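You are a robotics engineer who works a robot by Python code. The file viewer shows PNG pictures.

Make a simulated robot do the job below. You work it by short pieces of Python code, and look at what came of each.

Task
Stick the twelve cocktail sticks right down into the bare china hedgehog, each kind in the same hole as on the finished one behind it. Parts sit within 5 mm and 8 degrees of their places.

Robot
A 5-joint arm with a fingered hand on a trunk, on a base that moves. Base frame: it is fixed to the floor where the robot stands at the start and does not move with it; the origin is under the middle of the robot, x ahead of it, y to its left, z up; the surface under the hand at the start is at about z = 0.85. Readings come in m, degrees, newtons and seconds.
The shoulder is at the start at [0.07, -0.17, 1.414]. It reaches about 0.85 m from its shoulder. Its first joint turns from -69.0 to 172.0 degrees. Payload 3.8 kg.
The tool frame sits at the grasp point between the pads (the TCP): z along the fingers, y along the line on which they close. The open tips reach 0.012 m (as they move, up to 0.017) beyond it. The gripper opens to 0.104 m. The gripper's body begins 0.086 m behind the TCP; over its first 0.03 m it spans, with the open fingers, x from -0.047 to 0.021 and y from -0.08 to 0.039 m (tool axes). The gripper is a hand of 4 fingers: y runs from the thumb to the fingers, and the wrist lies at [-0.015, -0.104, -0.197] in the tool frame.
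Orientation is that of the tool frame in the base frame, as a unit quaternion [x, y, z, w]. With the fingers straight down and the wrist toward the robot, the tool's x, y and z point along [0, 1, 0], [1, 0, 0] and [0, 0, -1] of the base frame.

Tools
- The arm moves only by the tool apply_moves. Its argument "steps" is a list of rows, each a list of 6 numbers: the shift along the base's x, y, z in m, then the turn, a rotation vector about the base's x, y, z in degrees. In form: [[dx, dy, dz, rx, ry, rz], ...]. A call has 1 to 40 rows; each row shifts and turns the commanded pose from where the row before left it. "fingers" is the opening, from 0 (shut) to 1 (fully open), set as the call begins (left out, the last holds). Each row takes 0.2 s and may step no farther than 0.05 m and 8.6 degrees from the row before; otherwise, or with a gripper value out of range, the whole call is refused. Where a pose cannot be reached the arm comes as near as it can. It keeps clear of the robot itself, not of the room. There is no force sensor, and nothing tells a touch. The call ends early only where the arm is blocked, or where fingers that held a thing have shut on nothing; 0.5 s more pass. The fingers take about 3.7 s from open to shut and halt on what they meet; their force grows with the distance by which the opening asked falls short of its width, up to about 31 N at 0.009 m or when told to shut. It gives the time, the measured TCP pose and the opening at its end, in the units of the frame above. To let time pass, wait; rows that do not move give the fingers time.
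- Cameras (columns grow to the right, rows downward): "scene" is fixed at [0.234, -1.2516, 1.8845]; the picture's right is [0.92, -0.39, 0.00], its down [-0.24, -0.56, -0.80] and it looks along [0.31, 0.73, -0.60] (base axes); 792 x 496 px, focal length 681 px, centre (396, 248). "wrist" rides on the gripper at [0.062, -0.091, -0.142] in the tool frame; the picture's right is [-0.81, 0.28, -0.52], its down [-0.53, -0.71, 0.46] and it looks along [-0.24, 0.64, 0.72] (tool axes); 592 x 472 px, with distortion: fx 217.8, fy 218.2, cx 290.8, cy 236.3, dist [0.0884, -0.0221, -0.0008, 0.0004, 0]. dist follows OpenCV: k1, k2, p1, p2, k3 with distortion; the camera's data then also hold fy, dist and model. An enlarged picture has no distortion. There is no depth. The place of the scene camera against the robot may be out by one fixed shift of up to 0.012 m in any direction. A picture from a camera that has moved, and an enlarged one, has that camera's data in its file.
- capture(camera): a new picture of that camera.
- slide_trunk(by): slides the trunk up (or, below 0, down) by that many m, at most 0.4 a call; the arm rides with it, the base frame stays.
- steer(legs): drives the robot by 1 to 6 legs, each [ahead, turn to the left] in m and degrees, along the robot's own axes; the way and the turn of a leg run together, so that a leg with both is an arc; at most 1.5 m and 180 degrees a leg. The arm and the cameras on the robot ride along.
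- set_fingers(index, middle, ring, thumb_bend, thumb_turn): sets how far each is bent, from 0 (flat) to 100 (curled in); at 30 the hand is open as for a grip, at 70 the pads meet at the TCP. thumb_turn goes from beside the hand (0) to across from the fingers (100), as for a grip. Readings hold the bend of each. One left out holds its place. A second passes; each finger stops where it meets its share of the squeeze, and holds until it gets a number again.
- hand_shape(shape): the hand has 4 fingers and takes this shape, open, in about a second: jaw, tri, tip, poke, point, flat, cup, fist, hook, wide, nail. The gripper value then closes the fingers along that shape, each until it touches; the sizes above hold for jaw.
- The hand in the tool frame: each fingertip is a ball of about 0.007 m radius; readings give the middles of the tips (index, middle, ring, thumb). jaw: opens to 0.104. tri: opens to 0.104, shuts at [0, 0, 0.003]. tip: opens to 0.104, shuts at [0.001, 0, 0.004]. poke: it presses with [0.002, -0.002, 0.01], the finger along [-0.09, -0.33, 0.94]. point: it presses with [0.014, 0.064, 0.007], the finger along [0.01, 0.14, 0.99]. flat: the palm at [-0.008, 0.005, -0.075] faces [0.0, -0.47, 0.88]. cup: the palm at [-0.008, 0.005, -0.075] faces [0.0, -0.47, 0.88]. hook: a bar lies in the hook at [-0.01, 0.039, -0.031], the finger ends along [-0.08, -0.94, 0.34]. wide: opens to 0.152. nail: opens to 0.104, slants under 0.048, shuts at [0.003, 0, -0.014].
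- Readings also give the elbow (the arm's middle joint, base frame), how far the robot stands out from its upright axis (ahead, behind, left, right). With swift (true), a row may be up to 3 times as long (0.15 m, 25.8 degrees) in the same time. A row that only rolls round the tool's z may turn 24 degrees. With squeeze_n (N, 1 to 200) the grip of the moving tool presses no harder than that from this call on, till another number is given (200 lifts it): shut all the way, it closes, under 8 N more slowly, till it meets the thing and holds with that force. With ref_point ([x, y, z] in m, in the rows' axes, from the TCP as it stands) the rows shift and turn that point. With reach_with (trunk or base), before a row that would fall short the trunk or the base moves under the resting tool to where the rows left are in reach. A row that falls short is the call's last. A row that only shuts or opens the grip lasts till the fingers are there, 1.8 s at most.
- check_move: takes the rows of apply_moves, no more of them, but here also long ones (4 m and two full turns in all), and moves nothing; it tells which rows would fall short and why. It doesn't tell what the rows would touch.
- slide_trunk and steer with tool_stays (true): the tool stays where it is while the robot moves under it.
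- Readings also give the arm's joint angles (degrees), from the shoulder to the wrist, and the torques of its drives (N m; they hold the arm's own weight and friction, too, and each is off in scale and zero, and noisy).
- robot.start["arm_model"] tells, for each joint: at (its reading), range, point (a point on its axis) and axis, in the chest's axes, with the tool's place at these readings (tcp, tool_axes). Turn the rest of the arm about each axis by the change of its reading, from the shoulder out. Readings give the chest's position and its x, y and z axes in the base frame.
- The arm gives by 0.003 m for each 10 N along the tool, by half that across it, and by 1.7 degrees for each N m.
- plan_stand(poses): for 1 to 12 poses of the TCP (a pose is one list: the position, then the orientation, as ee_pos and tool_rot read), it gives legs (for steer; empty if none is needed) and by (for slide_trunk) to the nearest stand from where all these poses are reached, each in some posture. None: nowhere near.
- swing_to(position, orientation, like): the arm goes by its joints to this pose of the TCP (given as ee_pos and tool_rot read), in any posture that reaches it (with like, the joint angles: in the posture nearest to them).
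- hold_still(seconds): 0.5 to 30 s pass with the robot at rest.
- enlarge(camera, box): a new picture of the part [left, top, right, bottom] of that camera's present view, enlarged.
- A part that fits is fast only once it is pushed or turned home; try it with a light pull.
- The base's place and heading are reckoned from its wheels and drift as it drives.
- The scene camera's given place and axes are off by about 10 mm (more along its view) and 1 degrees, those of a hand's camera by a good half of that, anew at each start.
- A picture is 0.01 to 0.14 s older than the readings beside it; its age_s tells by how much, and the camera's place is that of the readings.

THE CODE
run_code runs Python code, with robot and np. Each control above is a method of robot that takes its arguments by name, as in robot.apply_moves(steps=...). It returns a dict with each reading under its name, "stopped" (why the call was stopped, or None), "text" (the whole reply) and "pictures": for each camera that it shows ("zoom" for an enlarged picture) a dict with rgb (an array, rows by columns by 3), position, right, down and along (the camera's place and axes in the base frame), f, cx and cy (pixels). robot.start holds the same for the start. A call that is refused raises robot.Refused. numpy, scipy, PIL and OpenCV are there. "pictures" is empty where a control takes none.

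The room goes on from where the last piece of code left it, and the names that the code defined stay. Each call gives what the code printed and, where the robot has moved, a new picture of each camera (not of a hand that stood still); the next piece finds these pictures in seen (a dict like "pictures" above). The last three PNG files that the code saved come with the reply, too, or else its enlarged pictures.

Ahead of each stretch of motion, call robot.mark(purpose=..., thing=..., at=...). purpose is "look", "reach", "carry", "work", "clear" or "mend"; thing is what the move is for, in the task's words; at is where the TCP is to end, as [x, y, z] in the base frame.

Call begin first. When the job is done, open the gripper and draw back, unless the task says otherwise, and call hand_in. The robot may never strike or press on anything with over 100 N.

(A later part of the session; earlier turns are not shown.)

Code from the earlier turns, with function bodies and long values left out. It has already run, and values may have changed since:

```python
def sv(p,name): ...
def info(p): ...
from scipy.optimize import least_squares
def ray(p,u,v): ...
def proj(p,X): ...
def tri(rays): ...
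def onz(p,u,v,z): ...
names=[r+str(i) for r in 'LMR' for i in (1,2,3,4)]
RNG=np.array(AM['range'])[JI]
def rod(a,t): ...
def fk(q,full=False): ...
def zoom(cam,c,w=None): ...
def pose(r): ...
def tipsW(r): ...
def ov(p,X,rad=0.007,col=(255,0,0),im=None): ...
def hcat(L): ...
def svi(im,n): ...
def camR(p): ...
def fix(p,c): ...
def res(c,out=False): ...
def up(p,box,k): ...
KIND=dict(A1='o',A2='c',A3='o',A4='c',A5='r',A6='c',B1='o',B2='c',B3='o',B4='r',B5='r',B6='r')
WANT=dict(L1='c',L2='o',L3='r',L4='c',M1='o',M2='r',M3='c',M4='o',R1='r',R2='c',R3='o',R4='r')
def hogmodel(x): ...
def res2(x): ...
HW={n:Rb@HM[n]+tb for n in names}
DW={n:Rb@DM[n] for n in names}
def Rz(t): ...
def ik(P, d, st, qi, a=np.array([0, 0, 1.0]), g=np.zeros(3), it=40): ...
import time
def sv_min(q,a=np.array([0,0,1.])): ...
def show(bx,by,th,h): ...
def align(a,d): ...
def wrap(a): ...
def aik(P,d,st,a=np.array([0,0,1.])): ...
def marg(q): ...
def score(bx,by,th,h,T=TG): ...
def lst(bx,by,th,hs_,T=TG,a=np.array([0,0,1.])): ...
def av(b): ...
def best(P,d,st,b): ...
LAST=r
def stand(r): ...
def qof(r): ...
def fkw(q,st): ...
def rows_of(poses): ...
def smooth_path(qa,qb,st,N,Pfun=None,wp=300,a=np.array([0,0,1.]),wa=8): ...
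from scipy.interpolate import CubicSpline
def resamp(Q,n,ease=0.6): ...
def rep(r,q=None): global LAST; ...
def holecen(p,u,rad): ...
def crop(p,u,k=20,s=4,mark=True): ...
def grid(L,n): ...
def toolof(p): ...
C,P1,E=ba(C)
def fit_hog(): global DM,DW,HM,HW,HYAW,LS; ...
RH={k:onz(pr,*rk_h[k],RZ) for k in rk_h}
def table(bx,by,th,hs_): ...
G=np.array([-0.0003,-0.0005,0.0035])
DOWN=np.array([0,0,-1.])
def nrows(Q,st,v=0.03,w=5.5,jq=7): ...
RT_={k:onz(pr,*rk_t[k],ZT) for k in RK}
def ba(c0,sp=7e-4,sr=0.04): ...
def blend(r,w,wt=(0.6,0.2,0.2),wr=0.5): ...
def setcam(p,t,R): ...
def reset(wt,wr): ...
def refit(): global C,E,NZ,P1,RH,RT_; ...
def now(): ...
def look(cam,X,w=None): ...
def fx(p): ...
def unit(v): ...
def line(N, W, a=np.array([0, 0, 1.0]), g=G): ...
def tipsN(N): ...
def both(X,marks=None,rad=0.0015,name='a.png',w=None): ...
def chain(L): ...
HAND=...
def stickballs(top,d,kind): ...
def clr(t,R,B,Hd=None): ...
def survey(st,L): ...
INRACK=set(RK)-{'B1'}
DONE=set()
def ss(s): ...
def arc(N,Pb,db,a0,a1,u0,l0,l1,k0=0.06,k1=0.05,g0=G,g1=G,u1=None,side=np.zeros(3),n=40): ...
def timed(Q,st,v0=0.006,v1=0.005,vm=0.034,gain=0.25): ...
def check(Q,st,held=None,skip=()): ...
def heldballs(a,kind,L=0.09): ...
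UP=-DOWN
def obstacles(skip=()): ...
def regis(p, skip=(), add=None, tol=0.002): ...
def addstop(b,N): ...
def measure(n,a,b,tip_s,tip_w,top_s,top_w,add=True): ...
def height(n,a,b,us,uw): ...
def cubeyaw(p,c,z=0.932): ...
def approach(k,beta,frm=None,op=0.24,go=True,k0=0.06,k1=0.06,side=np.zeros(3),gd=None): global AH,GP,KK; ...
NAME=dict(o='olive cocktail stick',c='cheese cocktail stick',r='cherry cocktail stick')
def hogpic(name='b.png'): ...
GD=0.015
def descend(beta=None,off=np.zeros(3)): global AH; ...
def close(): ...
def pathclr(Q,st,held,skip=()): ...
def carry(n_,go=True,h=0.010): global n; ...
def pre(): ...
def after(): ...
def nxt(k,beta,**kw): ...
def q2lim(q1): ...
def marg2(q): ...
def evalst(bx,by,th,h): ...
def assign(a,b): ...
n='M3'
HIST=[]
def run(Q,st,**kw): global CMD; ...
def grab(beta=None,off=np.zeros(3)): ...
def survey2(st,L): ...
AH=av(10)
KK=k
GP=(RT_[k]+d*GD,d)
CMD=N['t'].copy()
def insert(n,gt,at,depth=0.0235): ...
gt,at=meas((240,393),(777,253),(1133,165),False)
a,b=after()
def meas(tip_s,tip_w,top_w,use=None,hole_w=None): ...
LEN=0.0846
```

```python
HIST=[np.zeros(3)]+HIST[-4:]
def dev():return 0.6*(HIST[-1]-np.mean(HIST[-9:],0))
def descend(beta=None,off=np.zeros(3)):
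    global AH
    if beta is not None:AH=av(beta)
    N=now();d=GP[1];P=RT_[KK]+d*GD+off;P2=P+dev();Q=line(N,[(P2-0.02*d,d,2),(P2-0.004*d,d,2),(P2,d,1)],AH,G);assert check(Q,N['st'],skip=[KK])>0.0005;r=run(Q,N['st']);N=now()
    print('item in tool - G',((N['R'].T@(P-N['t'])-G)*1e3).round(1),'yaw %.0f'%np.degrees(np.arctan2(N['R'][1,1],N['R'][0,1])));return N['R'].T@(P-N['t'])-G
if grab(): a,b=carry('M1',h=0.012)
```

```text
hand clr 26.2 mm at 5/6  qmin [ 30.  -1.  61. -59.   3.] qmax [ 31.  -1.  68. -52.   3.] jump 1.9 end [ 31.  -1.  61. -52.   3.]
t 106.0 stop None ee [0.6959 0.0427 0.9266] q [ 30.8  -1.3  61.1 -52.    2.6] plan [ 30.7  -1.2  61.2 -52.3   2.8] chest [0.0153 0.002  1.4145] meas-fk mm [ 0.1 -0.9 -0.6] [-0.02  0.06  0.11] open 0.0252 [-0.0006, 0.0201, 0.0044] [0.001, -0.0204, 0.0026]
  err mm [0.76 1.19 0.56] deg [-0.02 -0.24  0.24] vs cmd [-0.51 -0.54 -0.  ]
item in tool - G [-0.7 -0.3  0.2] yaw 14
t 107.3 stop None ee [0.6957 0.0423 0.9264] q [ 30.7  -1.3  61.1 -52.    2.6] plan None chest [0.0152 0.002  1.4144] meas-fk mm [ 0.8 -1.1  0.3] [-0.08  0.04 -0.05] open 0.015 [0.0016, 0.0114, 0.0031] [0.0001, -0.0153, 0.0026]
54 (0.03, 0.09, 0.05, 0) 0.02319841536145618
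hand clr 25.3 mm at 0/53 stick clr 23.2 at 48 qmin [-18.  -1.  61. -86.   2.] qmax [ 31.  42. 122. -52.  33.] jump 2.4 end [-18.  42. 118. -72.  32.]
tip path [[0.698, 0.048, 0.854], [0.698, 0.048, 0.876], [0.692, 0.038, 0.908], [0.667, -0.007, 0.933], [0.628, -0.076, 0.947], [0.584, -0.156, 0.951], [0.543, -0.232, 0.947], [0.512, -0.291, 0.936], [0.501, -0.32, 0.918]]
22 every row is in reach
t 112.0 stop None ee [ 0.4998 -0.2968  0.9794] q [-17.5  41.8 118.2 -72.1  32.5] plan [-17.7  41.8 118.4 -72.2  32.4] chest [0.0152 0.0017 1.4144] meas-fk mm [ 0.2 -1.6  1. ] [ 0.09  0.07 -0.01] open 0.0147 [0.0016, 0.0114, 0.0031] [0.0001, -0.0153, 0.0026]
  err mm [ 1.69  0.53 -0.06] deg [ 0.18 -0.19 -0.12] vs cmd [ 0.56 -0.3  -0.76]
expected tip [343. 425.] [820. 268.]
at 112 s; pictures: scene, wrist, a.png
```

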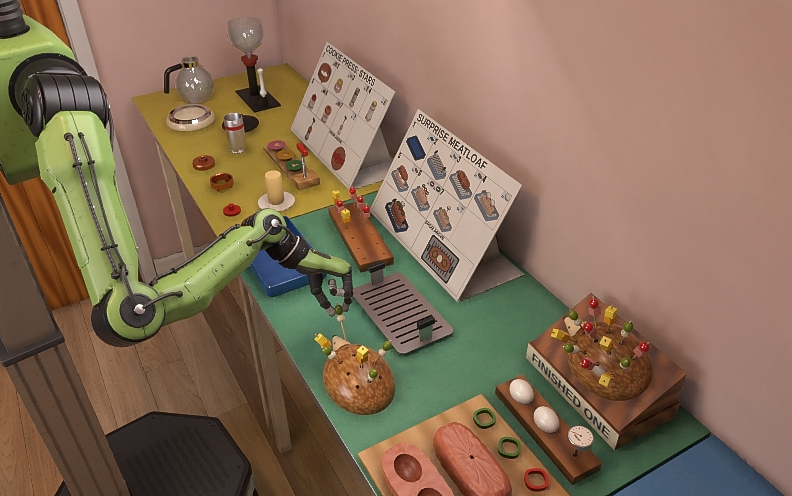

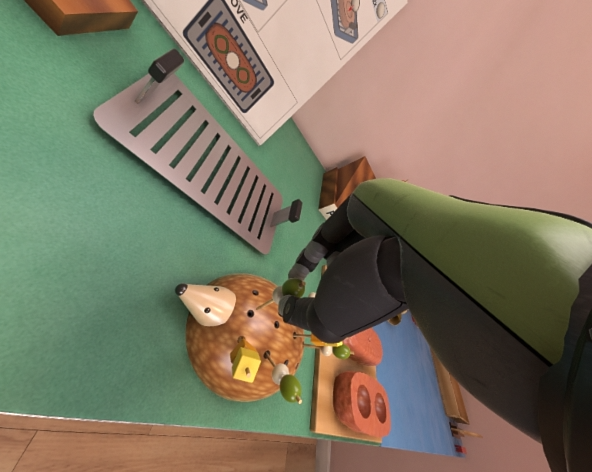

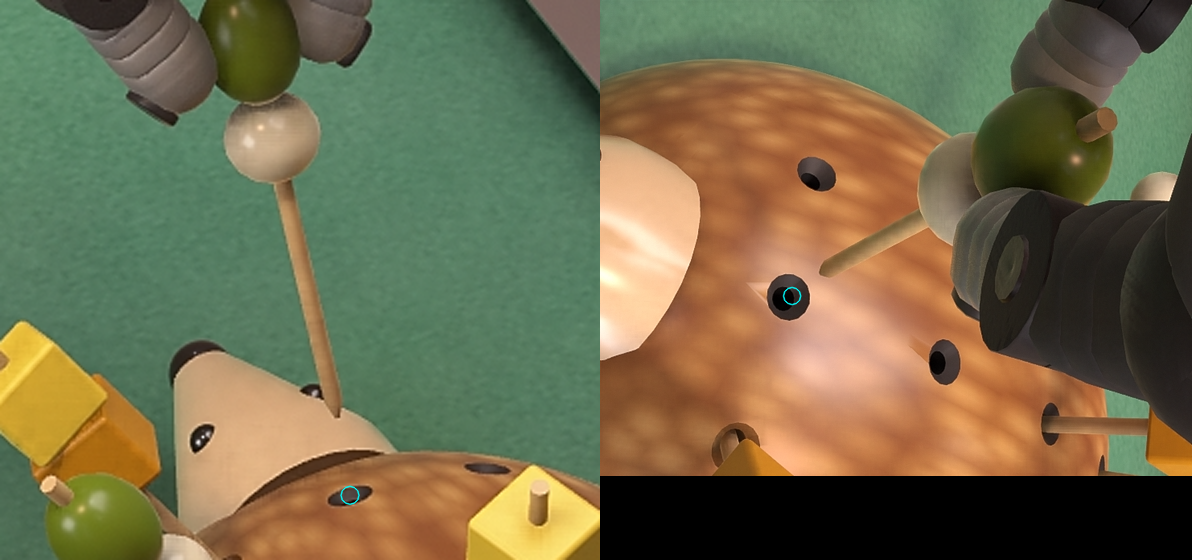

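```python
def insert(n,gt,at,depth=0.0235):
    N=now();d=-DW[n];H=HW[n]+dev()*0.8
    p,R=fkw(N['q'],N['st']);g=R.T@N['R']@gt;a_=R.T@N['R']@at
    Q=line(N,[(H-d*0.004,d,3),(H-d*0.001,d,1),(H+d*0.004,d,2),(H+d*(depth-0.004),d,3),(H+d*depth,d,2)],a_,g);c=check(Q,N['st'])
    tx=robot.check_move(steps=rows_of([fkw(q,N['st']) for q in Q]))['text'];assert c>0.001 and tx.startswith('every') and np.abs(np.diff(Q,axis=0)).max()<5,tx
    robot.mark(purpose='work',thing=NAME[WANT[n]]+', right down into the hedgehog',at=list(fkw(Q[-1],N['st'])[0]))
    return run(Q,N['st'])
gt,at=meas((337,419),(820,273),(1105,120));insert(n,gt,at);a,b=after()
```

```text
reg 1 [-0.63  0.21] spread [0.]
gap 0.06 height 13.7 lat [ 0.98  0.36 -0.11] ang 0.20 tool tip [-0.0001 -0.0009  0.0715] centre [-0.0001 -0.0007  0.0019]
hand clr 4.4 mm at 11/12  qmin [-19.  41. 111. -72.  30.] qmax [-18.  42. 118. -64.  32.] jump 1.1 end [-19.  41. 111. -64.  30.]
t 114.5 stop None ee [ 0.4993 -0.3084  0.946 ] q [-18.8  41.  111.8 -63.8  30.1] plan [-18.6  40.8 111.5 -63.8  30. ] chest [0.0151 0.0021 1.4145] meas-fk mm [-0.8  0.2  0.7] [0.01 0.13 0.02] open 0.0147 [0.0016, 0.0114, 0.0031] [-0.0007, -0.0139, 0.0026]
  err mm [-0.61  0.05  1.56] deg [-0.05 -0.09  0.19] vs cmd [-0.05 -0.25  0.8 ]
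tip depth if no slip 22.2 [2.93, 6.83, 0.15, 3.89, 0.18, 0.29, -0.05]
at 115 s; pictures: scene, wrist, a.png
```

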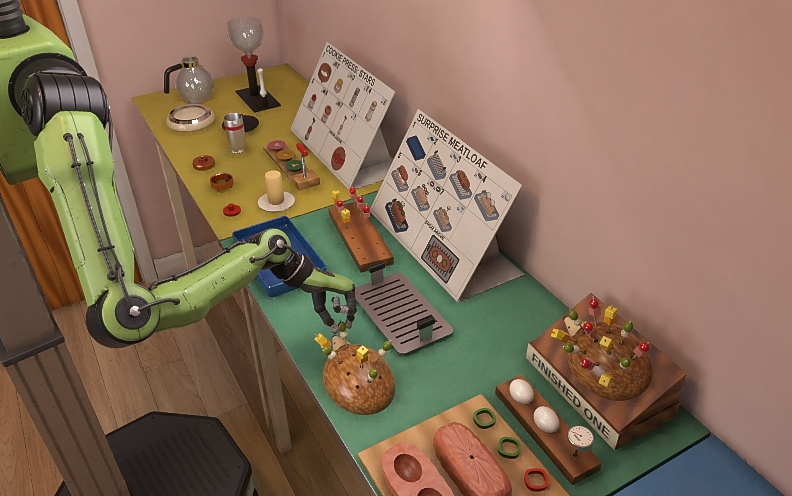

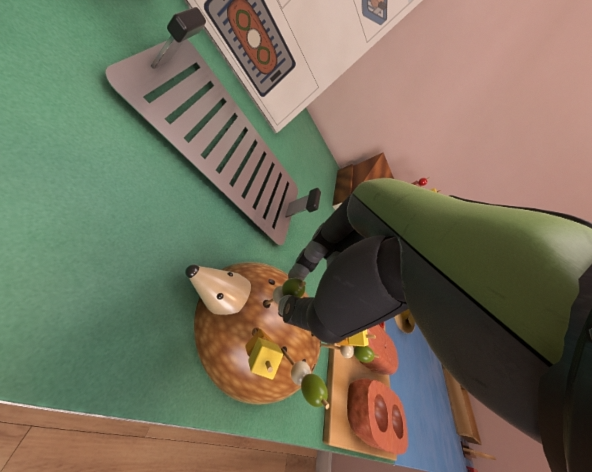

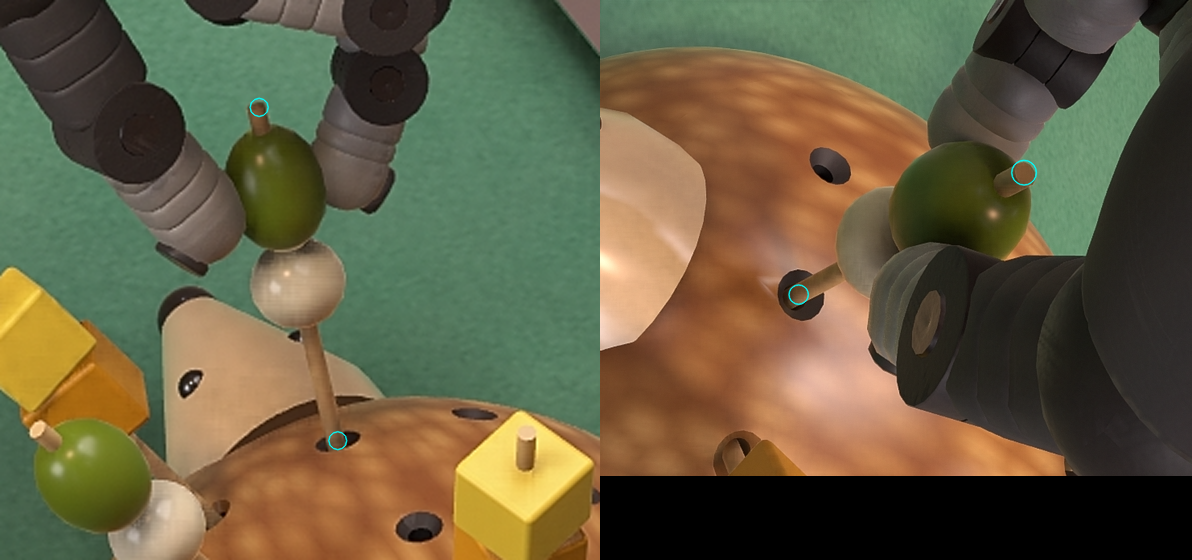

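```python
DONE.add('M1');N=now()
def fake(k,be,st):
    d=unit(RH[k]-RT_[k]);P=RT_[k]+d*GD;q,e=ik(P,d,st,[30,-5,60,-50,-1.6*be],av(be),G);t,R=fkw(q,st);print(k,be,q.round(0),'yaw %d'%np.degrees(np.arctan2(R[1,1],R[0,1])),'clr',clr(t,R,obstacles([k])).round(4));return dict(q=q,st=st)
for k,be,m in[('A4',0,'L4'),('B4',15,'M2'),('A5',0,'L3'),('A6',-10,'R2')]:
    F=fake(k,be,N['st'])
    for sx in(0,-0.06):
        Qd,em=arc(F,HW[m]+DW[m]*(LEN-GD+0.012),-DW[m],av(be),av(be),UP,0.03,0.008,k0=0.12,k1=0.1,side=np.array([sx,0,0]));print(m,sx,em,pathclr(Qd,F['st'],heldballs(av(be),KIND[k],LEN),[k]),np.abs(np.diff(Qd,axis=0)).max())
        print(Qd[28::4].round(0).tolist())
```

```text
A4 0 [ 24.  -7.  71. -55.  -6.] yaw 22 clr 0.017
L4 0 0.08546367730333577 (np.float64(-0.0069316471258314884), np.float64(0.9178591000882859)) 52.232750073272726
[[-2.0, 30.0, 125.0, -97.0, 85.0], [-19.0, 42.0, 135.0, -90.0, 96.0], [-47.0, 78.0, 122.0, -55.0, 147.0], [-61.0, 93.0, 115.0, -50.0, 172.0], [-66.0, 99.0, 106.0, -43.0, 172.0], [-51.0, 74.0, 102.0, -33.0, 154.0], [-62.0, 88.0, 101.0, -33.0, 172.0]]
L4 -0.06 0.0903654782395313 (np.float64(-0.011911061546981978), np.float64(0.9221169853393261)) 45.24141241154038
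[[-15.0, 34.0, 136.0, -95.0, 89.0], [-61.0, 103.0, 135.0, -68.0, 172.0], [-66.0, 100.0, 128.0, -65.0, 172.0], [-66.0, 96.0, 118.0, -54.0, 172.0], [-66.0, 100.0, 107.0, -44.0, 172.0], [-51.0, 74.0, 102.0, -33.0, 154.0], [-62.0, 88.0, 101.0, -33.0, 172.0]]
B4 15 [ 38.  -6.  50. -50. -26.] yaw 38 clr 0.0138
M2 0 5.205623310036579e-07 (np.float64(0.020025148540740445), np.float64(0.5775499645926134)) 3.9091986318595318
[[17.0, 14.0, 112.0, -92.0, -6.0], [10.0, 23.0, 118.0, -95.0, 8.0], [4.0, 33.0, 120.0, -97.0, 23.0], [-2.0, 40.0, 120.0, -97.0, 38.0], [-7.0, 44.0, 118.0, -95.0, 48.0], [-11.0, 45.0, 114.0, -88.0, 50.0], [-12.0, 45.0, 114.0, -86.0, 49.0]]
M2 -0.06 6.873275126091527e-07 (np.float64(0.013421000399689818), np.float64(0.5914869084282969)) 4.244151403266951
[[8.0, 14.0, 124.0, -96.0, -5.0], [2.0, 25.0, 129.0, -98.0, 11.0], [-3.0, 35.0, 128.0, -99.0, 28.0], [-6.0, 41.0, 124.0, -99.0, 41.0], [-8.0, 44.0, 118.0, -96.0, 49.0], [-11.0, 45.0, 114.0, -88.0, 50.0], [-12.0, 45.0, 114.0, -86.0, 49.0]]
A5 0 [ 30. -11.  62. -55. -19.] yaw 35 clr 0.0136
L3 0 0.04671184874189423 (np.float64(-0.0010786788030372977), np.float64(0.8895691331568584)) 33.607192923761666
[[-10.0, 25.0, 130.0, -73.0, 40.0], [-31.0, 56.0, 134.0, -61.0, 78.0], [-34.0, 61.0, 134.0, -84.0, 125.0], [-50.0, 77.0, 130.0, -74.0, 155.0], [-64.0, 92.0, 124.0, -67.0, 172.0], [-66.0, 95.0, 118.0, -62.0, 172.0], [-62.0, 87.0, 117.0, -62.0, 172.0]]
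L3 -0.06 0.0708257078968289 (np.float64(-0.006460880318323796), np.float64(0.9830829970784681)) 45.01116833177018
[[-22.0, 30.0, 139.0, -69.0, 42.0], [-31.0, 43.0, 144.0, -83.0, 82.0], [-40.0, 63.0, 139.0, -90.0, 136.0], [-63.0, 94.0, 132.0, -74.0, 172.0], [-65.0, 93.0, 125.0, -67.0, 172.0], [-66.0, 95.0, 118.0, -62.0, 172.0], [-62.0, 87.0, 117.0, -62.0, 172.0]]
A6 -10 [ 39. -12.  46. -52.  -2.] yaw 24 clr 0.0075
R2 0 2.867395871819486e-07 (np.float64(-0.001862530224371666), np.float64(0.6228166185894377)) 2.5076463073891517
[[29.0, 9.0, 93.0, -100.0, 24.0], [28.0, 17.0, 94.0, -105.0, 33.0], [26.0, 24.0, 92.0, -107.0, 40.0], [24.0, 30.0, 88.0, -106.0, 45.0], [21.0, 33.0, 85.0, -104.0, 49.0], [18.0, 34.0, 83.0, -101.0, 52.0], [17.0, 34.0, 83.0, -101.0, 53.0]]
R2 -0.06 3.9764142225517956e-07 (np.float64(0.006536638270719444), np.float64(0.6299082820298507)) 3.5432903364552857
[[21.0, 9.0, 108.0, -107.0, 25.0], [20.0, 18.0, 107.0, -111.0, 36.0], [20.0, 25.0, 102.0, -112.0, 44.0], [20.0, 30.0, 94.0, -109.0, 48.0], [20.0, 33.0, 86.0, -105.0, 50.0], [18.0, 34.0, 83.0, -101.0, 52.0], [17.0, 34.0, 83.0, -101.0, 53.0]]
at 115 s; pictures: none, as the robot has not moved
```

```python
from scipy.sparse import lil_matrix
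hc=(HW['M2']+HW['M3'])/2;hax=unit(HW['M2']-HW['M3'])
BODY=np.array([np.r_[hc+hax*s+[0,0,-0.066],r_] for s,r_ in[(-0.03,0.058),(0,0.066),(0.03,0.058)]]+[np.r_[P1['nose'],0.008],np.r_[hc+hax*0.085+[0,0,-0.035],0.022]])
def straight(q,st,P,d,a,n_):
    p,R=fkw(q,st);P0_=p+R@G;d0=R@a;Q=[q]
    for s in np.linspace(0,1,n_+1)[1:]:
        q,e=ik(P0_+(P-P0_)*s,unit(d0+(d-d0)*s),st,q,a,G);assert e<2e-4,(e,q);Q.append(q)
    return Q
def optpath(Qa,Qb,st,held=None,skip=(),M_=18,mg=0.018):
    B=np.vstack([obstacles(skip),BODY]);qa,qb=Qa[-1],Qb[0];pa=fkw(qa,st)[0];pb=fkw(qb,st)[0];Hd=HAND[::2] if held is None else np.vstack([HAND[::2],held])
    ga=qa-(Qa[-1]-Qa[-2])*0.018/np.linalg.norm(pa-fkw(Qa[-2],st)[0]);gb=qb+(Qb[1]-Qb[0])*0.012/np.linalg.norm(pb-fkw(Qb[1],st)[0])
    X0=[]
    for s in np.linspace(0,1,M_+2)[1:-1]:
        ql=qa+(qb-qa)*s;Pd=pa+(pb-pa)*s+[-0.03*np.sin(np.pi*s),0,0.09*np.sin(np.pi*s)**0.6]
        X0.append(np.clip(least_squares(lambda q:np.r_[(fkw(q,st)[0]-Pd)*1000,(q-ql)*np.array([.5,.5,.5,1,2])],ql).x,RNG[:,0]+4.1,RNG[:,1]-4.1))
    def f(x):
        Q=np.vstack([ga,qa,x.reshape(-1,5),qb,gb]);PR=[fkw(q,st) for q in Q];P=np.array([t+R@[0,0,0.03] for t,R in PR]);r=[]
        for i in range(1,M_+3):
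            c=clr(PR[i][0],PR[i][1],B,Hd) if 1<i<M_+2 else 1
            r.append(np.r_[(Q[i+1]-2*Q[i]+Q[i-1])*1.5,(Q[i]-Q[i-1])*0.4,(P[i+1]-2*P[i]+P[i-1])*500,(P[i]-P[i-1])*200,max(0,mg-c)*3000,max(0,0.97-PR[i][0][2])*300,max(0,q2lim(Q[i][0])+1.2-Q[i][1])*20])
        return np.concatenate(r)
    sp=lil_matrix(((M_+2)*19,M_*5),dtype=int)
    for j in range(M_):sp[j*19:(j+3)*19,j*5:j*5+5]=1
    s=least_squares(f,np.ravel(X0),jac_sparsity=sp,bounds=(np.tile(RNG[:,0]+4,M_),np.tile(RNG[:,1]-4,M_)),max_nfev=120)
    Q=np.vstack([ga,qa,s.x.reshape(-1,5),qb,gb]);cs=CubicSpline(np.arange(M_+4),Q)
    return np.vstack([Qa,cs(np.linspace(1,M_+2,3*(M_+1)+1))[1:-1],Qb])
def carrypath(N,m,a,kind,h=0.012,skip=()):
    st=N['st'];p,R=fkw(N['q'],st);Qa=straight(N['q'],st,p+R@G+UP*0.03,R@a,a,8);Pb=HW[m]+DW[m]*(LEN-GD+h)
    qb=ik(Pb,-DW[m],st,best(Pb+0.0035*DW[m],-DW[m],st,np.degrees(np.arcsin(a[0])))[1],a,G)[0];Qb=straight(qb,st,Pb+DW[m]*0.004,-DW[m],a,2)[::-1]
    return optpath(Qa,Qb,st,heldballs(a,kind,LEN),skip)
t=time.time()
for k,be,m in[('A4',0,'L4'),('A5',0,'L3')]:
    F=fake(k,be,N['st']);Qd=carrypath(F,m,av(be),KIND[k],skip=['A4',k]);check(Qd,F['st'],heldballs(av(be),KIND[k],LEN),['A4',k]);print(time.time()-t)
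    for q in Qd[::6]:p,R=fkw(q,F['st']);print(q.round(0),p,R[:,2])
```

```text
A4 0 [ 24.  -7.  71. -55.  -6.] yaw 22 clr 0.017
hand clr 17.0 mm at 0/68 stick clr 16.2 at 57 qmin [-39.  -7.  50. -62.  -7.] qmax [ 24.  70. 105.  64.  60.] jump 3.3 end [-32.  61.  50.  62.  60.]
tip path [[0.649, 0.092, 0.854], [0.649, 0.092, 0.876], [0.653, 0.072, 0.898], [0.655, 0.016, 0.912], [0.648, -0.055, 0.926], [0.631, -0.126, 0.937], [0.606, -0.192, 0.941], [0.575, -0.252, 0.939], [0.539, -0.309, 0.936], [0.498, -0.358, 0.93], [0.479, -0.408, 0.921], [0.481, -0.433, 0.907]]
3.614588975906372
[ 24.  -7.  71. -55.  -6.] [0.6464 0.0882 0.9268] [ 0.0435  0.0529 -0.9976]
[ 24.  -7.  75. -60.  -7.] [0.6464 0.0882 0.9493] [ 0.0435  0.0529 -0.9976]
[ 20.  -5.  84. -60.  -5.] [0.6444 0.067  0.9707] [ 0.1149  0.071  -0.9908]
[ 10.  -0.  96. -50.   1.] [0.6332 0.0091 0.9811] [ 0.3051  0.0931 -0.9478]
[ -2.   9. 104. -34.   9.] [ 0.6117 -0.0615  0.9884] [ 0.504   0.0865 -0.8594]
[-14.  24. 105. -15.  17.] [ 0.5849 -0.1335  0.9933] [ 0.6382  0.0926 -0.7643]
[-23.  42. 100.   5.  24.] [ 0.5574 -0.2029  0.9942] [ 0.6689  0.1484 -0.7284]
[-31.  58.  92.  23.  32.] [ 0.5317 -0.2687  0.9953] [ 0.5997  0.2266 -0.7675]
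[-36.  68.  81.  40.  40.] [ 0.5046 -0.3302  0.9966] [ 0.4761  0.2901 -0.8301]
[-39.  70.  69.  54.  48.] [ 0.4716 -0.3844  0.9925] [ 0.3706  0.3542 -0.8586]
[-36.  66.  57.  62.  55.] [ 0.4518 -0.4363  0.9828] [ 0.3679  0.3863 -0.8458]
[-32.  61.  50.  62.  59.] [ 0.4517 -0.4608  0.9678] [ 0.4048  0.3841 -0.8298]
A5 0 [ 30. -11.  62. -55. -19.] yaw 35 clr 0.0136
hand clr 13.6 mm at 0/68 stick clr 15.7 at 60 qmin [-55. -11.  62. -61. -19.] qmax [ 30.  86. 110.  55.  17.] jump 3.4 end [-51.  79.  72.  53.  17.]
tip path [[0.651, 0.135, 0.854], [0.651, 0.135, 0.877], [0.653, 0.115, 0.899], [0.652, 0.057, 0.915], [0.64, -0.019, 0.932], [0.621, -0.096, 0.949], [0.599, -0.163, 0.96], [0.576, -0.221, 0.962], [0.551, -0.277, 0.958], [0.521, -0.332, 0.948], [0.488, -0.377, 0.932], [0.473, -0.398, 0.916]]
7.477736711502075
[ 30. -11.  62. -55. -19.] [0.6471 0.1362 0.927 ] [ 0.05   -0.0196 -0.9986]
[ 30. -11.  67. -59. -19.] [0.6471 0.1362 0.9495] [ 0.05   -0.0196 -0.9986]
[ 25. -10.  78. -61. -18.] [0.6443 0.1143 0.9713] [ 0.1197  0.0061 -0.9928]
[ 12.  -6.  94. -52. -14.] [0.6289 0.0541 0.984 ] [ 0.3134  0.0355 -0.949 ]
[ -2.   2. 106. -36. -10.] [ 0.6016 -0.0196  0.994 ] [ 0.5251  0.0082 -0.851 ]
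[-14.  15. 110. -18.  -6.] [ 0.57   -0.0936  1.0011] [ 0.6956 -0.0332 -0.7177]
[-24.  34. 108.   1.  -5.] [ 0.5406 -0.1627  1.0038] [ 0.7998 -0.0076 -0.6002]
[-33.  54. 101.  20.  -5.] [ 0.5166 -0.2281  1.0036] [ 0.8196  0.0942 -0.5651]
[-42.  71.  91.  36.  -5.] [ 0.4961 -0.2914  1.0033] [ 0.7579  0.193  -0.6231]
[-49.  82.  82.  48.  -3.] [ 0.4742 -0.3483  1.0013] [ 0.6456  0.2283 -0.7288]
[-55.  86.  75.  55.   3.] [ 0.4501 -0.3914  0.9934] [ 0.52    0.1955 -0.8315]
[-52.  80.  73.  54.  16.] [ 0.4404 -0.4094  0.9801] [ 0.4522  0.1522 -0.8788]
at 115 s; pictures: none, as the robot has not moved
```

```python
def optpath(Qa,Qb,st,held=None,skip=(),M_=18,mg=0.017,skip0=None):
    B=np.vstack([obstacles(skip),BODY]);qa,qb=Qa[-1],Qb[0];pa,Ra=fkw(qa,st);pb,Rb_=fkw(qb,st);Hd=HAND[::2] if held is None else np.vstack([HAND[::2],held])
    ga=qa-(Qa[-1]-Qa[-2])*0.018/np.linalg.norm(pa-fkw(Qa[-2],st)[0]);gb=qb+(Qb[1]-Qb[0])*0.012/np.linalg.norm(pb-fkw(Qb[1],st)[0])
    X0=[]
    for s in np.linspace(0,1,M_+2)[1:-1]:
        ql=qa+(qb-qa)*s;Pd=pa+(pb-pa)*s+[-0.03*np.sin(np.pi*s),0,0.09*np.sin(np.pi*s)**0.6]
        X0.append(np.clip(least_squares(lambda q:np.r_[(fkw(q,st)[0]-Pd)*1000,(q-ql)*np.array([.5,.5,.5,1,2])],ql).x,RNG[:,0]+4.1,RNG[:,1]-4.1))
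    def f(x):
        Q=np.vstack([ga,qa,x.reshape(-1,5),qb,gb]);PR=[fkw(q,st) for q in Q];P=np.array([t+R@[0,0,0.03] for t,R in PR]);r=[]
        for i in range(1,M_+3):
            c=clr(PR[i][0],PR[i][1],B,Hd) if 1<i<M_+2 else 1;s=(i-1)/(M_+1)
            r.append(np.r_[(Q[i+1]-2*Q[i]+Q[i-1])*1.5,(Q[i]-Q[i-1])*0.4,(P[i+1]-2*P[i]+P[i-1])*500,(P[i]-P[i-1])*200,max(0,mg+0.012*np.sin(np.pi*s)-c)*3000,max(0,0.97-PR[i][0][2])*300,max(0,q2lim(Q[i][0])+1.2-Q[i][1])*20,3*(PR[i][1][:,2]-unit(Ra[:,2]*(1-s)+Rb_[:,2]*s))])
        return np.concatenate(r)
    sp=lil_matrix(((M_+2)*22,M_*5),dtype=int)
    for j in range(M_):sp[j*22:(j+3)*22,j*5:j*5+5]=1
    s=least_squares(f,np.ravel(X0),jac_sparsity=sp,bounds=(np.tile(RNG[:,0]+4,M_),np.tile(RNG[:,1]-4,M_)),max_nfev=200)
    Q=np.vstack([ga,qa,s.x.reshape(-1,5),qb,gb]);cs=CubicSpline(np.arange(M_+4),Q)
    return np.vstack([Qa,cs(np.linspace(1,M_+2,3*(M_+1)+1))[1:-1],Qb])
def carry(n_,go=True,h=0.012):
    global n;n=n_;N=now();held=heldballs(AH,KIND[KK],LEN);assert WANT[n]==KIND[KK]
    Qd=carrypath(N,n,AH,KIND[KK],h);check(Qd,N['st'],held);c=pathclr(Qd,N['st'],held)[0];cb=min(clr(*fkw(q,N['st']),BODY,held) for q in Qd[:-8]);Q=timed(Qd,N['st']);tx=robot.check_move(steps=rows_of([fkw(q,N['st']) for q in Q]))['text'];print(c,cb,len(Q),tx.split('\n')[0])
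    if not go:return
    assert c>0.010 and cb>0.008 and tx.startswith('every')
    robot.mark(purpose='carry',thing=NAME[KIND[KK]],at=list(HW[n]+DW[n]*0.051));run(Q,N['st']);return pre()
n='M1';nxt('A4',0)
```

```text
ik 1.6938279082230394e-06
hand clr 4.5 mm at 0/53  qmin [-19.  -7.  78. -84.  -7.] qmax [ 24.  42. 121. -62.  32.] jump 2.1 end [ 24.  -7.  78. -62.  -7.]
grasp q [ 24.  -7.  71. -55.  -6.] 5.166932935557552e-10 yaw 23 clr 17.0
20 every row is in reach
t 115.8 stop None ee [ 0.4999 -0.3096  0.9439] q [-18.8  40.9 111.6 -63.7  30.1] plan None chest [0.0154 0.0017 1.4144] meas-fk mm [-0.  -0.4  0.1] [ 0.12 -0.02 -0.12] open 0.0259 [-0.0005, 0.0188, 0.0041] [0.0, -0.0203, 0.0031]
t 120.2 stop None ee [0.6445 0.0857 0.9583] q [ 24.1  -6.8  77.6 -62.   -6.9] plan [ 24.1  -6.8  77.7 -61.9  -6.7] chest [0.0154 0.0021 1.4145] meas-fk mm [ 0.3 -0.8  0.8] [-0.1   0.03  0.13] open 0.0267 [-0.0005, 0.0188, 0.0041] [0.0, -0.0203, 0.0031]
  err mm [-0.32 -0.33 -1.03] deg [-0.18  0.21  0.15] vs cmd [-0.37 -0.58 -0.22]
at 120 s; pictures: scene, wrist, a.png, b.png
```

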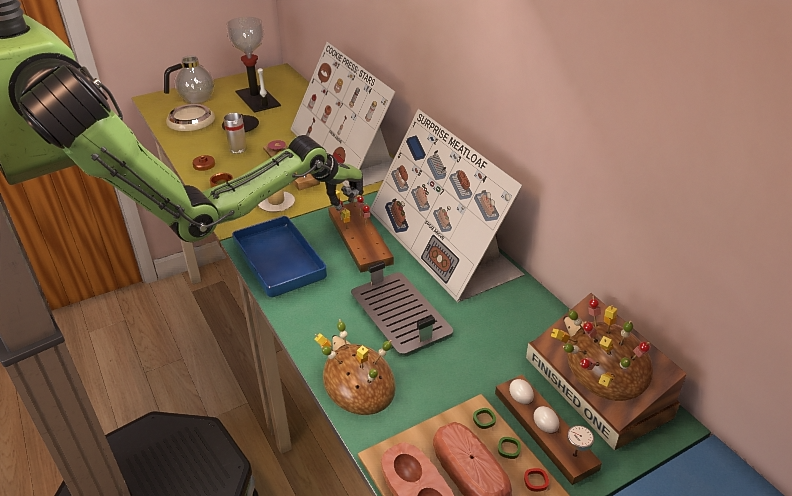

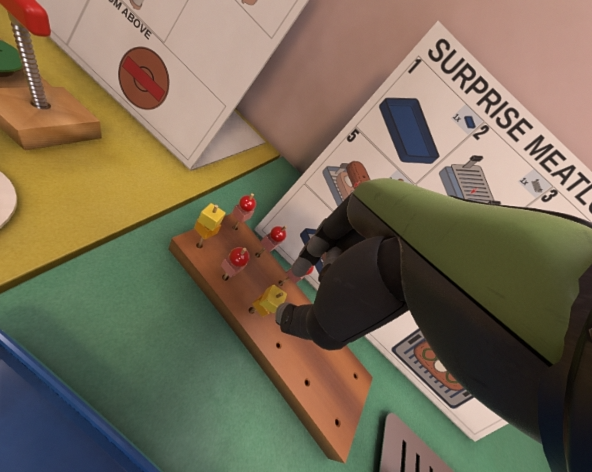

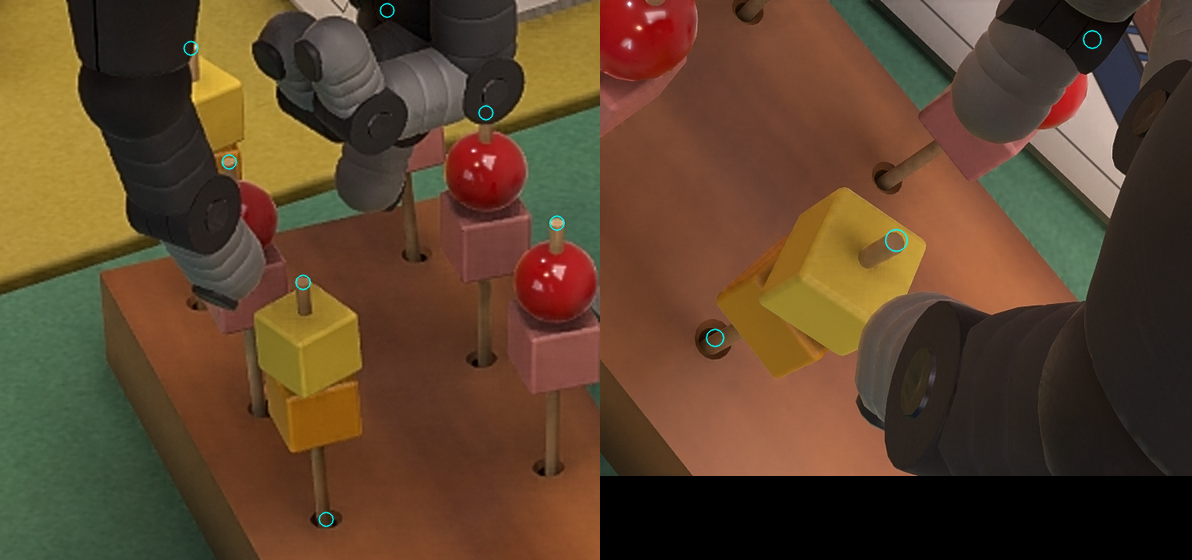

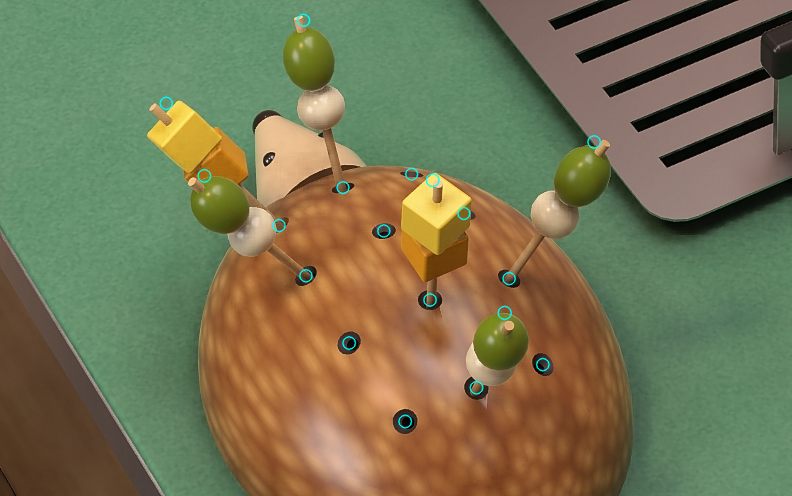

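```python
if grab():
    NG=now();ag,bg=both(RT_[KK]+DOWN*0.025,[RT_[KK],RH[KK]],name='c.png');a,b=carry('L4')
```

```text
hand clr 17.2 mm at 5/6  qmin [ 24.  -7.  71. -62.  -7.] qmax [ 24.  -7.  78. -55.  -6.] jump 1.7 end [ 24.  -7.  71. -55.  -6.]
t 121.7 stop None ee [0.6469 0.0879 0.9266] q [ 24.2  -6.5  71.1 -55.5  -6.5] plan [ 24.   -6.6  71.4 -55.4  -6.5] chest [0.0153 0.0021 1.4144] meas-fk mm [0.5 0.6 0.7] [0.17 0.07 0.05] open 0.0267 [-0.0005, 0.0188, 0.0041] [0.0, -0.0203, 0.0031]
  err mm [ 0.29 -0.69 -0.56] deg [-0.11  0.09 -0.  ] vs cmd [-0.08 -1.27 -0.79]
item in tool - G [ 0.6  0.1 -0.7] yaw 23
t 123.2 stop None ee [0.6468 0.0881 0.9267] q [ 24.2  -6.5  71.1 -55.5  -6.5] plan None chest [0.0153 0.002  1.4144] meas-fk mm [0.4 0.8 0.8] [0.17 0.07 0.05] open 0.0147 [0.0013, 0.0126, 0.0032] [0.0003, -0.0137, 0.002]
hand clr 16.5 mm at 0/68 stick clr 17.3 at 58 qmin [-40.  -7.  49. -62.  -7.] qmax [ 24.  76. 109.  64.  60.] jump 3.4 end [-32.  61.  50.  62.  60.]
tip path [[0.649, 0.092, 0.853], [0.649, 0.092, 0.876], [0.65, 0.071, 0.902], [0.647, 0.013, 0.925], [0.637, -0.059, 0.944], [0.619, -0.126, 0.96], [0.596, -0.183, 0.967], [0.571, -0.236, 0.969], [0.541, -0.291, 0.967], [0.507, -0.345, 0.957], [0.476, -0.394, 0.932], [0.481, -0.433, 0.907]]
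0.017308812922948745 0.02984941935812553 32 every row is in reach
t 129.9 stop None ee [ 0.454  -0.4596  0.9668] q [-31.6  61.   50.   61.9  59.9] plan [-31.7  61.1  49.9  62.   59.9] chest [0.0154 0.0017 1.4149] meas-fk mm [ 0.5 -0.3  0.4] [ 0.09 -0.03  0.06] open 0.0141 [0.0013, 0.0126, 0.0032] [0.0003, -0.0137, 0.002]
  err mm [1.13 0.62 0.3 ] deg [ 0.17 -0.15  0.01] vs cmd [ 1.02 -0.6  -0.42]
expected tip [362. 300.] [822. 274.]
at 130 s; pictures: scene, wrist, c.png, a.png
```

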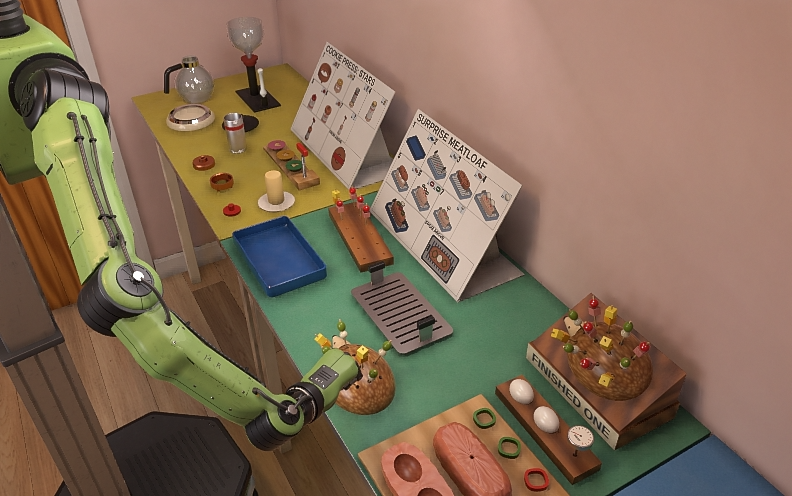

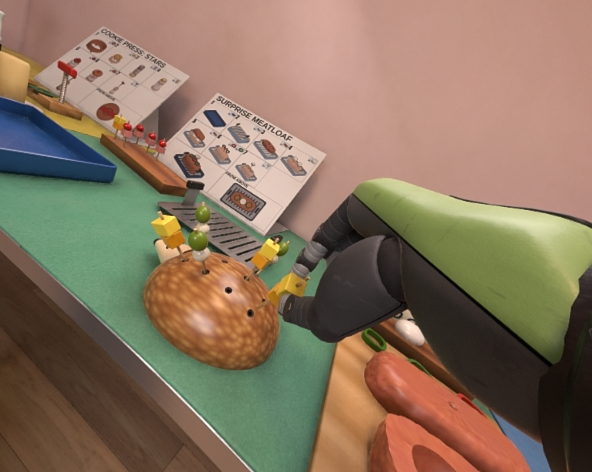

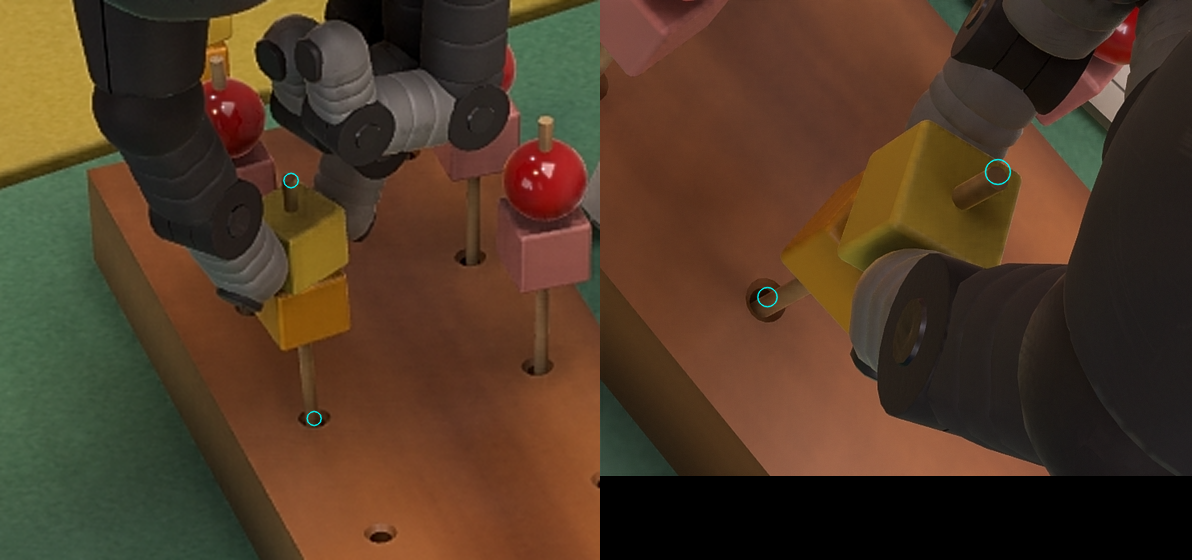

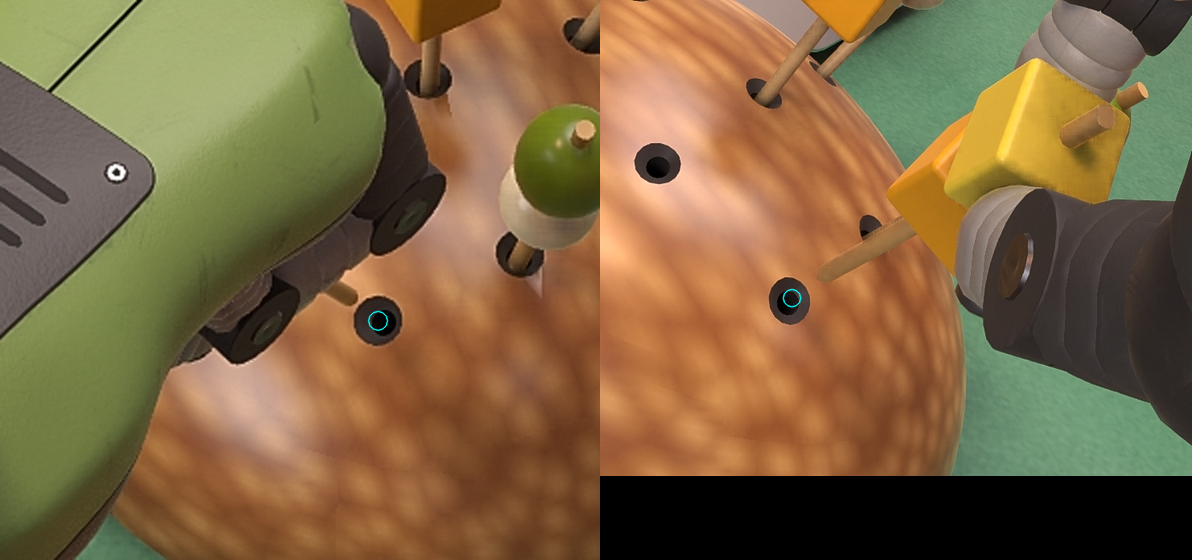

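```python
gt,at=meas((354,300),(818,277),(1103,117));insert(n,gt,at);a,b=after()
```

```text
reg 1 [-0.43  0.51] spread [0.]
gap 0.03 height 12.9 lat [0.32 0.95 0.59] ang 0.23 tool tip [ 0.001  -0.0006  0.0717] centre [ 0.0012 -0.0001  0.0021]
hand clr 9.0 mm at 11/12  qmin [-32.  56.  50.  51.  60.] qmax [-29.  61.  53.  62.  67.] jump 1.6 end [-29.  56.  53.  51.  67.]
t 132.6 stop None ee [ 0.4675 -0.4487  0.9362] q [-28.9  56.5  52.5  51.1  66.8] plan [-28.8  56.4  52.7  51.   66.6] chest [0.0146 0.0006 1.4156] meas-fk mm [ 0.5  0.5 -0.1] [-0.02 -0.01 -0.01] open 0.0128 [0.0013, 0.0126, 0.0032] [0.0011, -0.0136, 0.0031]
  err mm [-1.35 -2.39  1.04] deg [-0.05  0.09 -0.07] vs cmd [-0.33 -3.    0.61]
tip depth if no slip 21.5 [0.82, 10.54, 0.0, 1.5, 0.16, 0.5, 0.02]
at 133 s; pictures: scene, wrist, a.png
```

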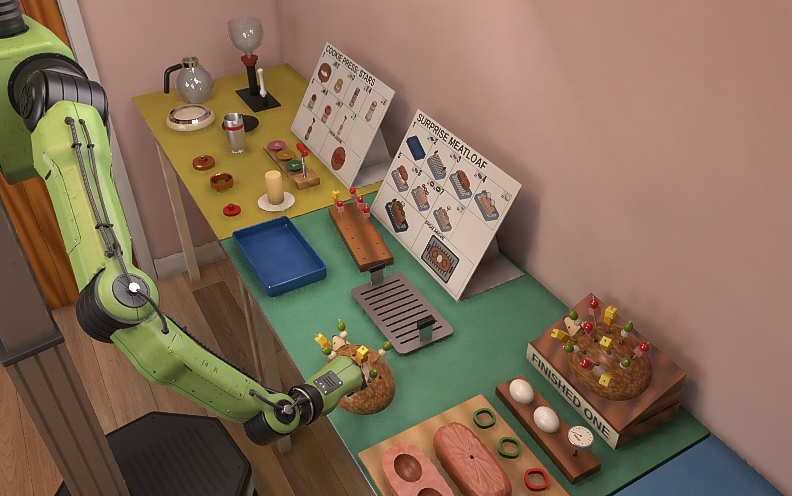

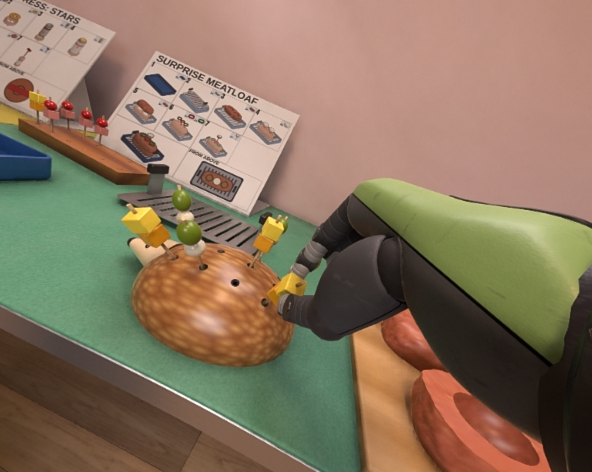

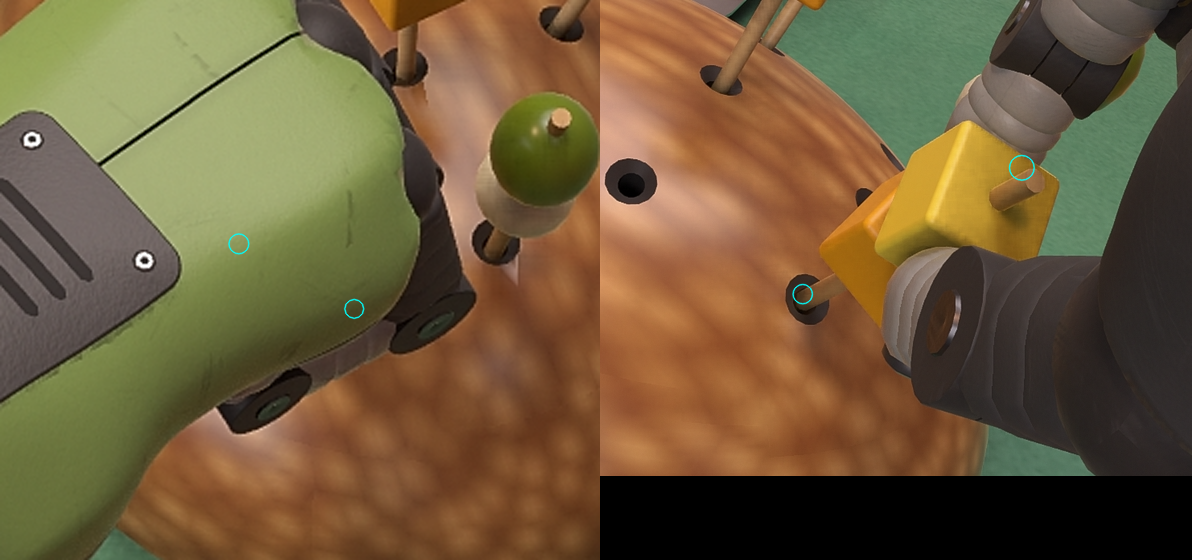

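```python
def nxt2(k,beta,go=True):
    global AH,KK,GP
    DONE.add(n);N=now();st=N['st'];a1=av(beta);d=unit(RH[k]-RT_[k]);P=RT_[k]+d*GD
    if go:
        robot.mark(purpose='clear',thing=NAME[WANT[n]],at=list(N['t']+DW[n]*0.028));rep(robot.apply_moves(steps=[[0]*6],fingers=0.24));assert LAST['opening']>0.018;N=now();st=N['st'];HIST[-1]=N['t']-CMD
    p,R=fkw(N['q'],st);Qa=straight(N['q'],st,p+R@G+DW[n]*0.028,R@AH,AH,8)
    qb=ik(P-0.032*d,d,st,[30,-5,60,-50,-1.6*beta],a1,G)[0];Qb=straight(qb,st,P-0.036*d,d,a1,2)[::-1];Qd=optpath(Qa,Qb,st)
    c=check(Qd,st,skip=[n]);c2=pathclr(Qd,st,None)[0];F=fake(k,beta,st);Q=timed(Qd,st,0.008,0.007);tx=robot.check_move(steps=rows_of([fkw(q,st) for q in Q]))['text'];print(c2,len(Q),tx.split('\n')[0])
    if not go:return
    assert c>0.001 and c2>0.01 and tx.startswith('every')
    robot.mark(purpose='reach',thing=NAME[KIND[k]],at=list(fkw(F['q'],st)[0]));run(Q,st);AH=a1;KK=k;GP=(P,d)
    both(RT_[k],[RT_[j] for j in INRACK]+[RH[k],P]);hogpic()
nxt2('B4',15)
```

```text
t 133.9 stop None ee [ 0.4673 -0.4474  0.9355] q [-28.9  56.4  52.5  51.   66.6] plan None chest [0.0153 0.002  1.4163] meas-fk mm [ 0.2  0.2 -0.3] [ 0.12 -0.04  0.02] open 0.0253 [0.0009, 0.0191, 0.0038] [0.0002, -0.0194, 0.0033]
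hand clr 9.9 mm at 0/68  qmin [-33.  -6.  50. -57. -26.] qmax [37. 64. 90. 65. 67.] jump 3.7 end [ 37.  -6.  57. -57. -26.]
B4 15 [ 38.  -6.  49. -50. -26.] yaw 38 clr 0.0143
0.016411018609091565 29 every row is in reach
t 140.1 stop None ee [0.7027 0.0871 0.9592] q [ 37.4  -5.9  56.7 -56.6 -25.8] plan [ 37.3  -5.8  56.8 -56.5 -25.9] chest [0.0152 0.0023 1.4163] meas-fk mm [ 0.3 -1.3 -1. ] [-0.12 -0.06  0.06] open 0.0254 [0.0009, 0.0191, 0.0038] [0.0002, -0.0194, 0.0033]
  err mm [0.14 1.1  0.89] deg [ 0.12  0.01 -0.02] vs cmd [ 0.14 -0.52  0.76]
at 140 s; pictures: scene, wrist, a.png, b.png
```

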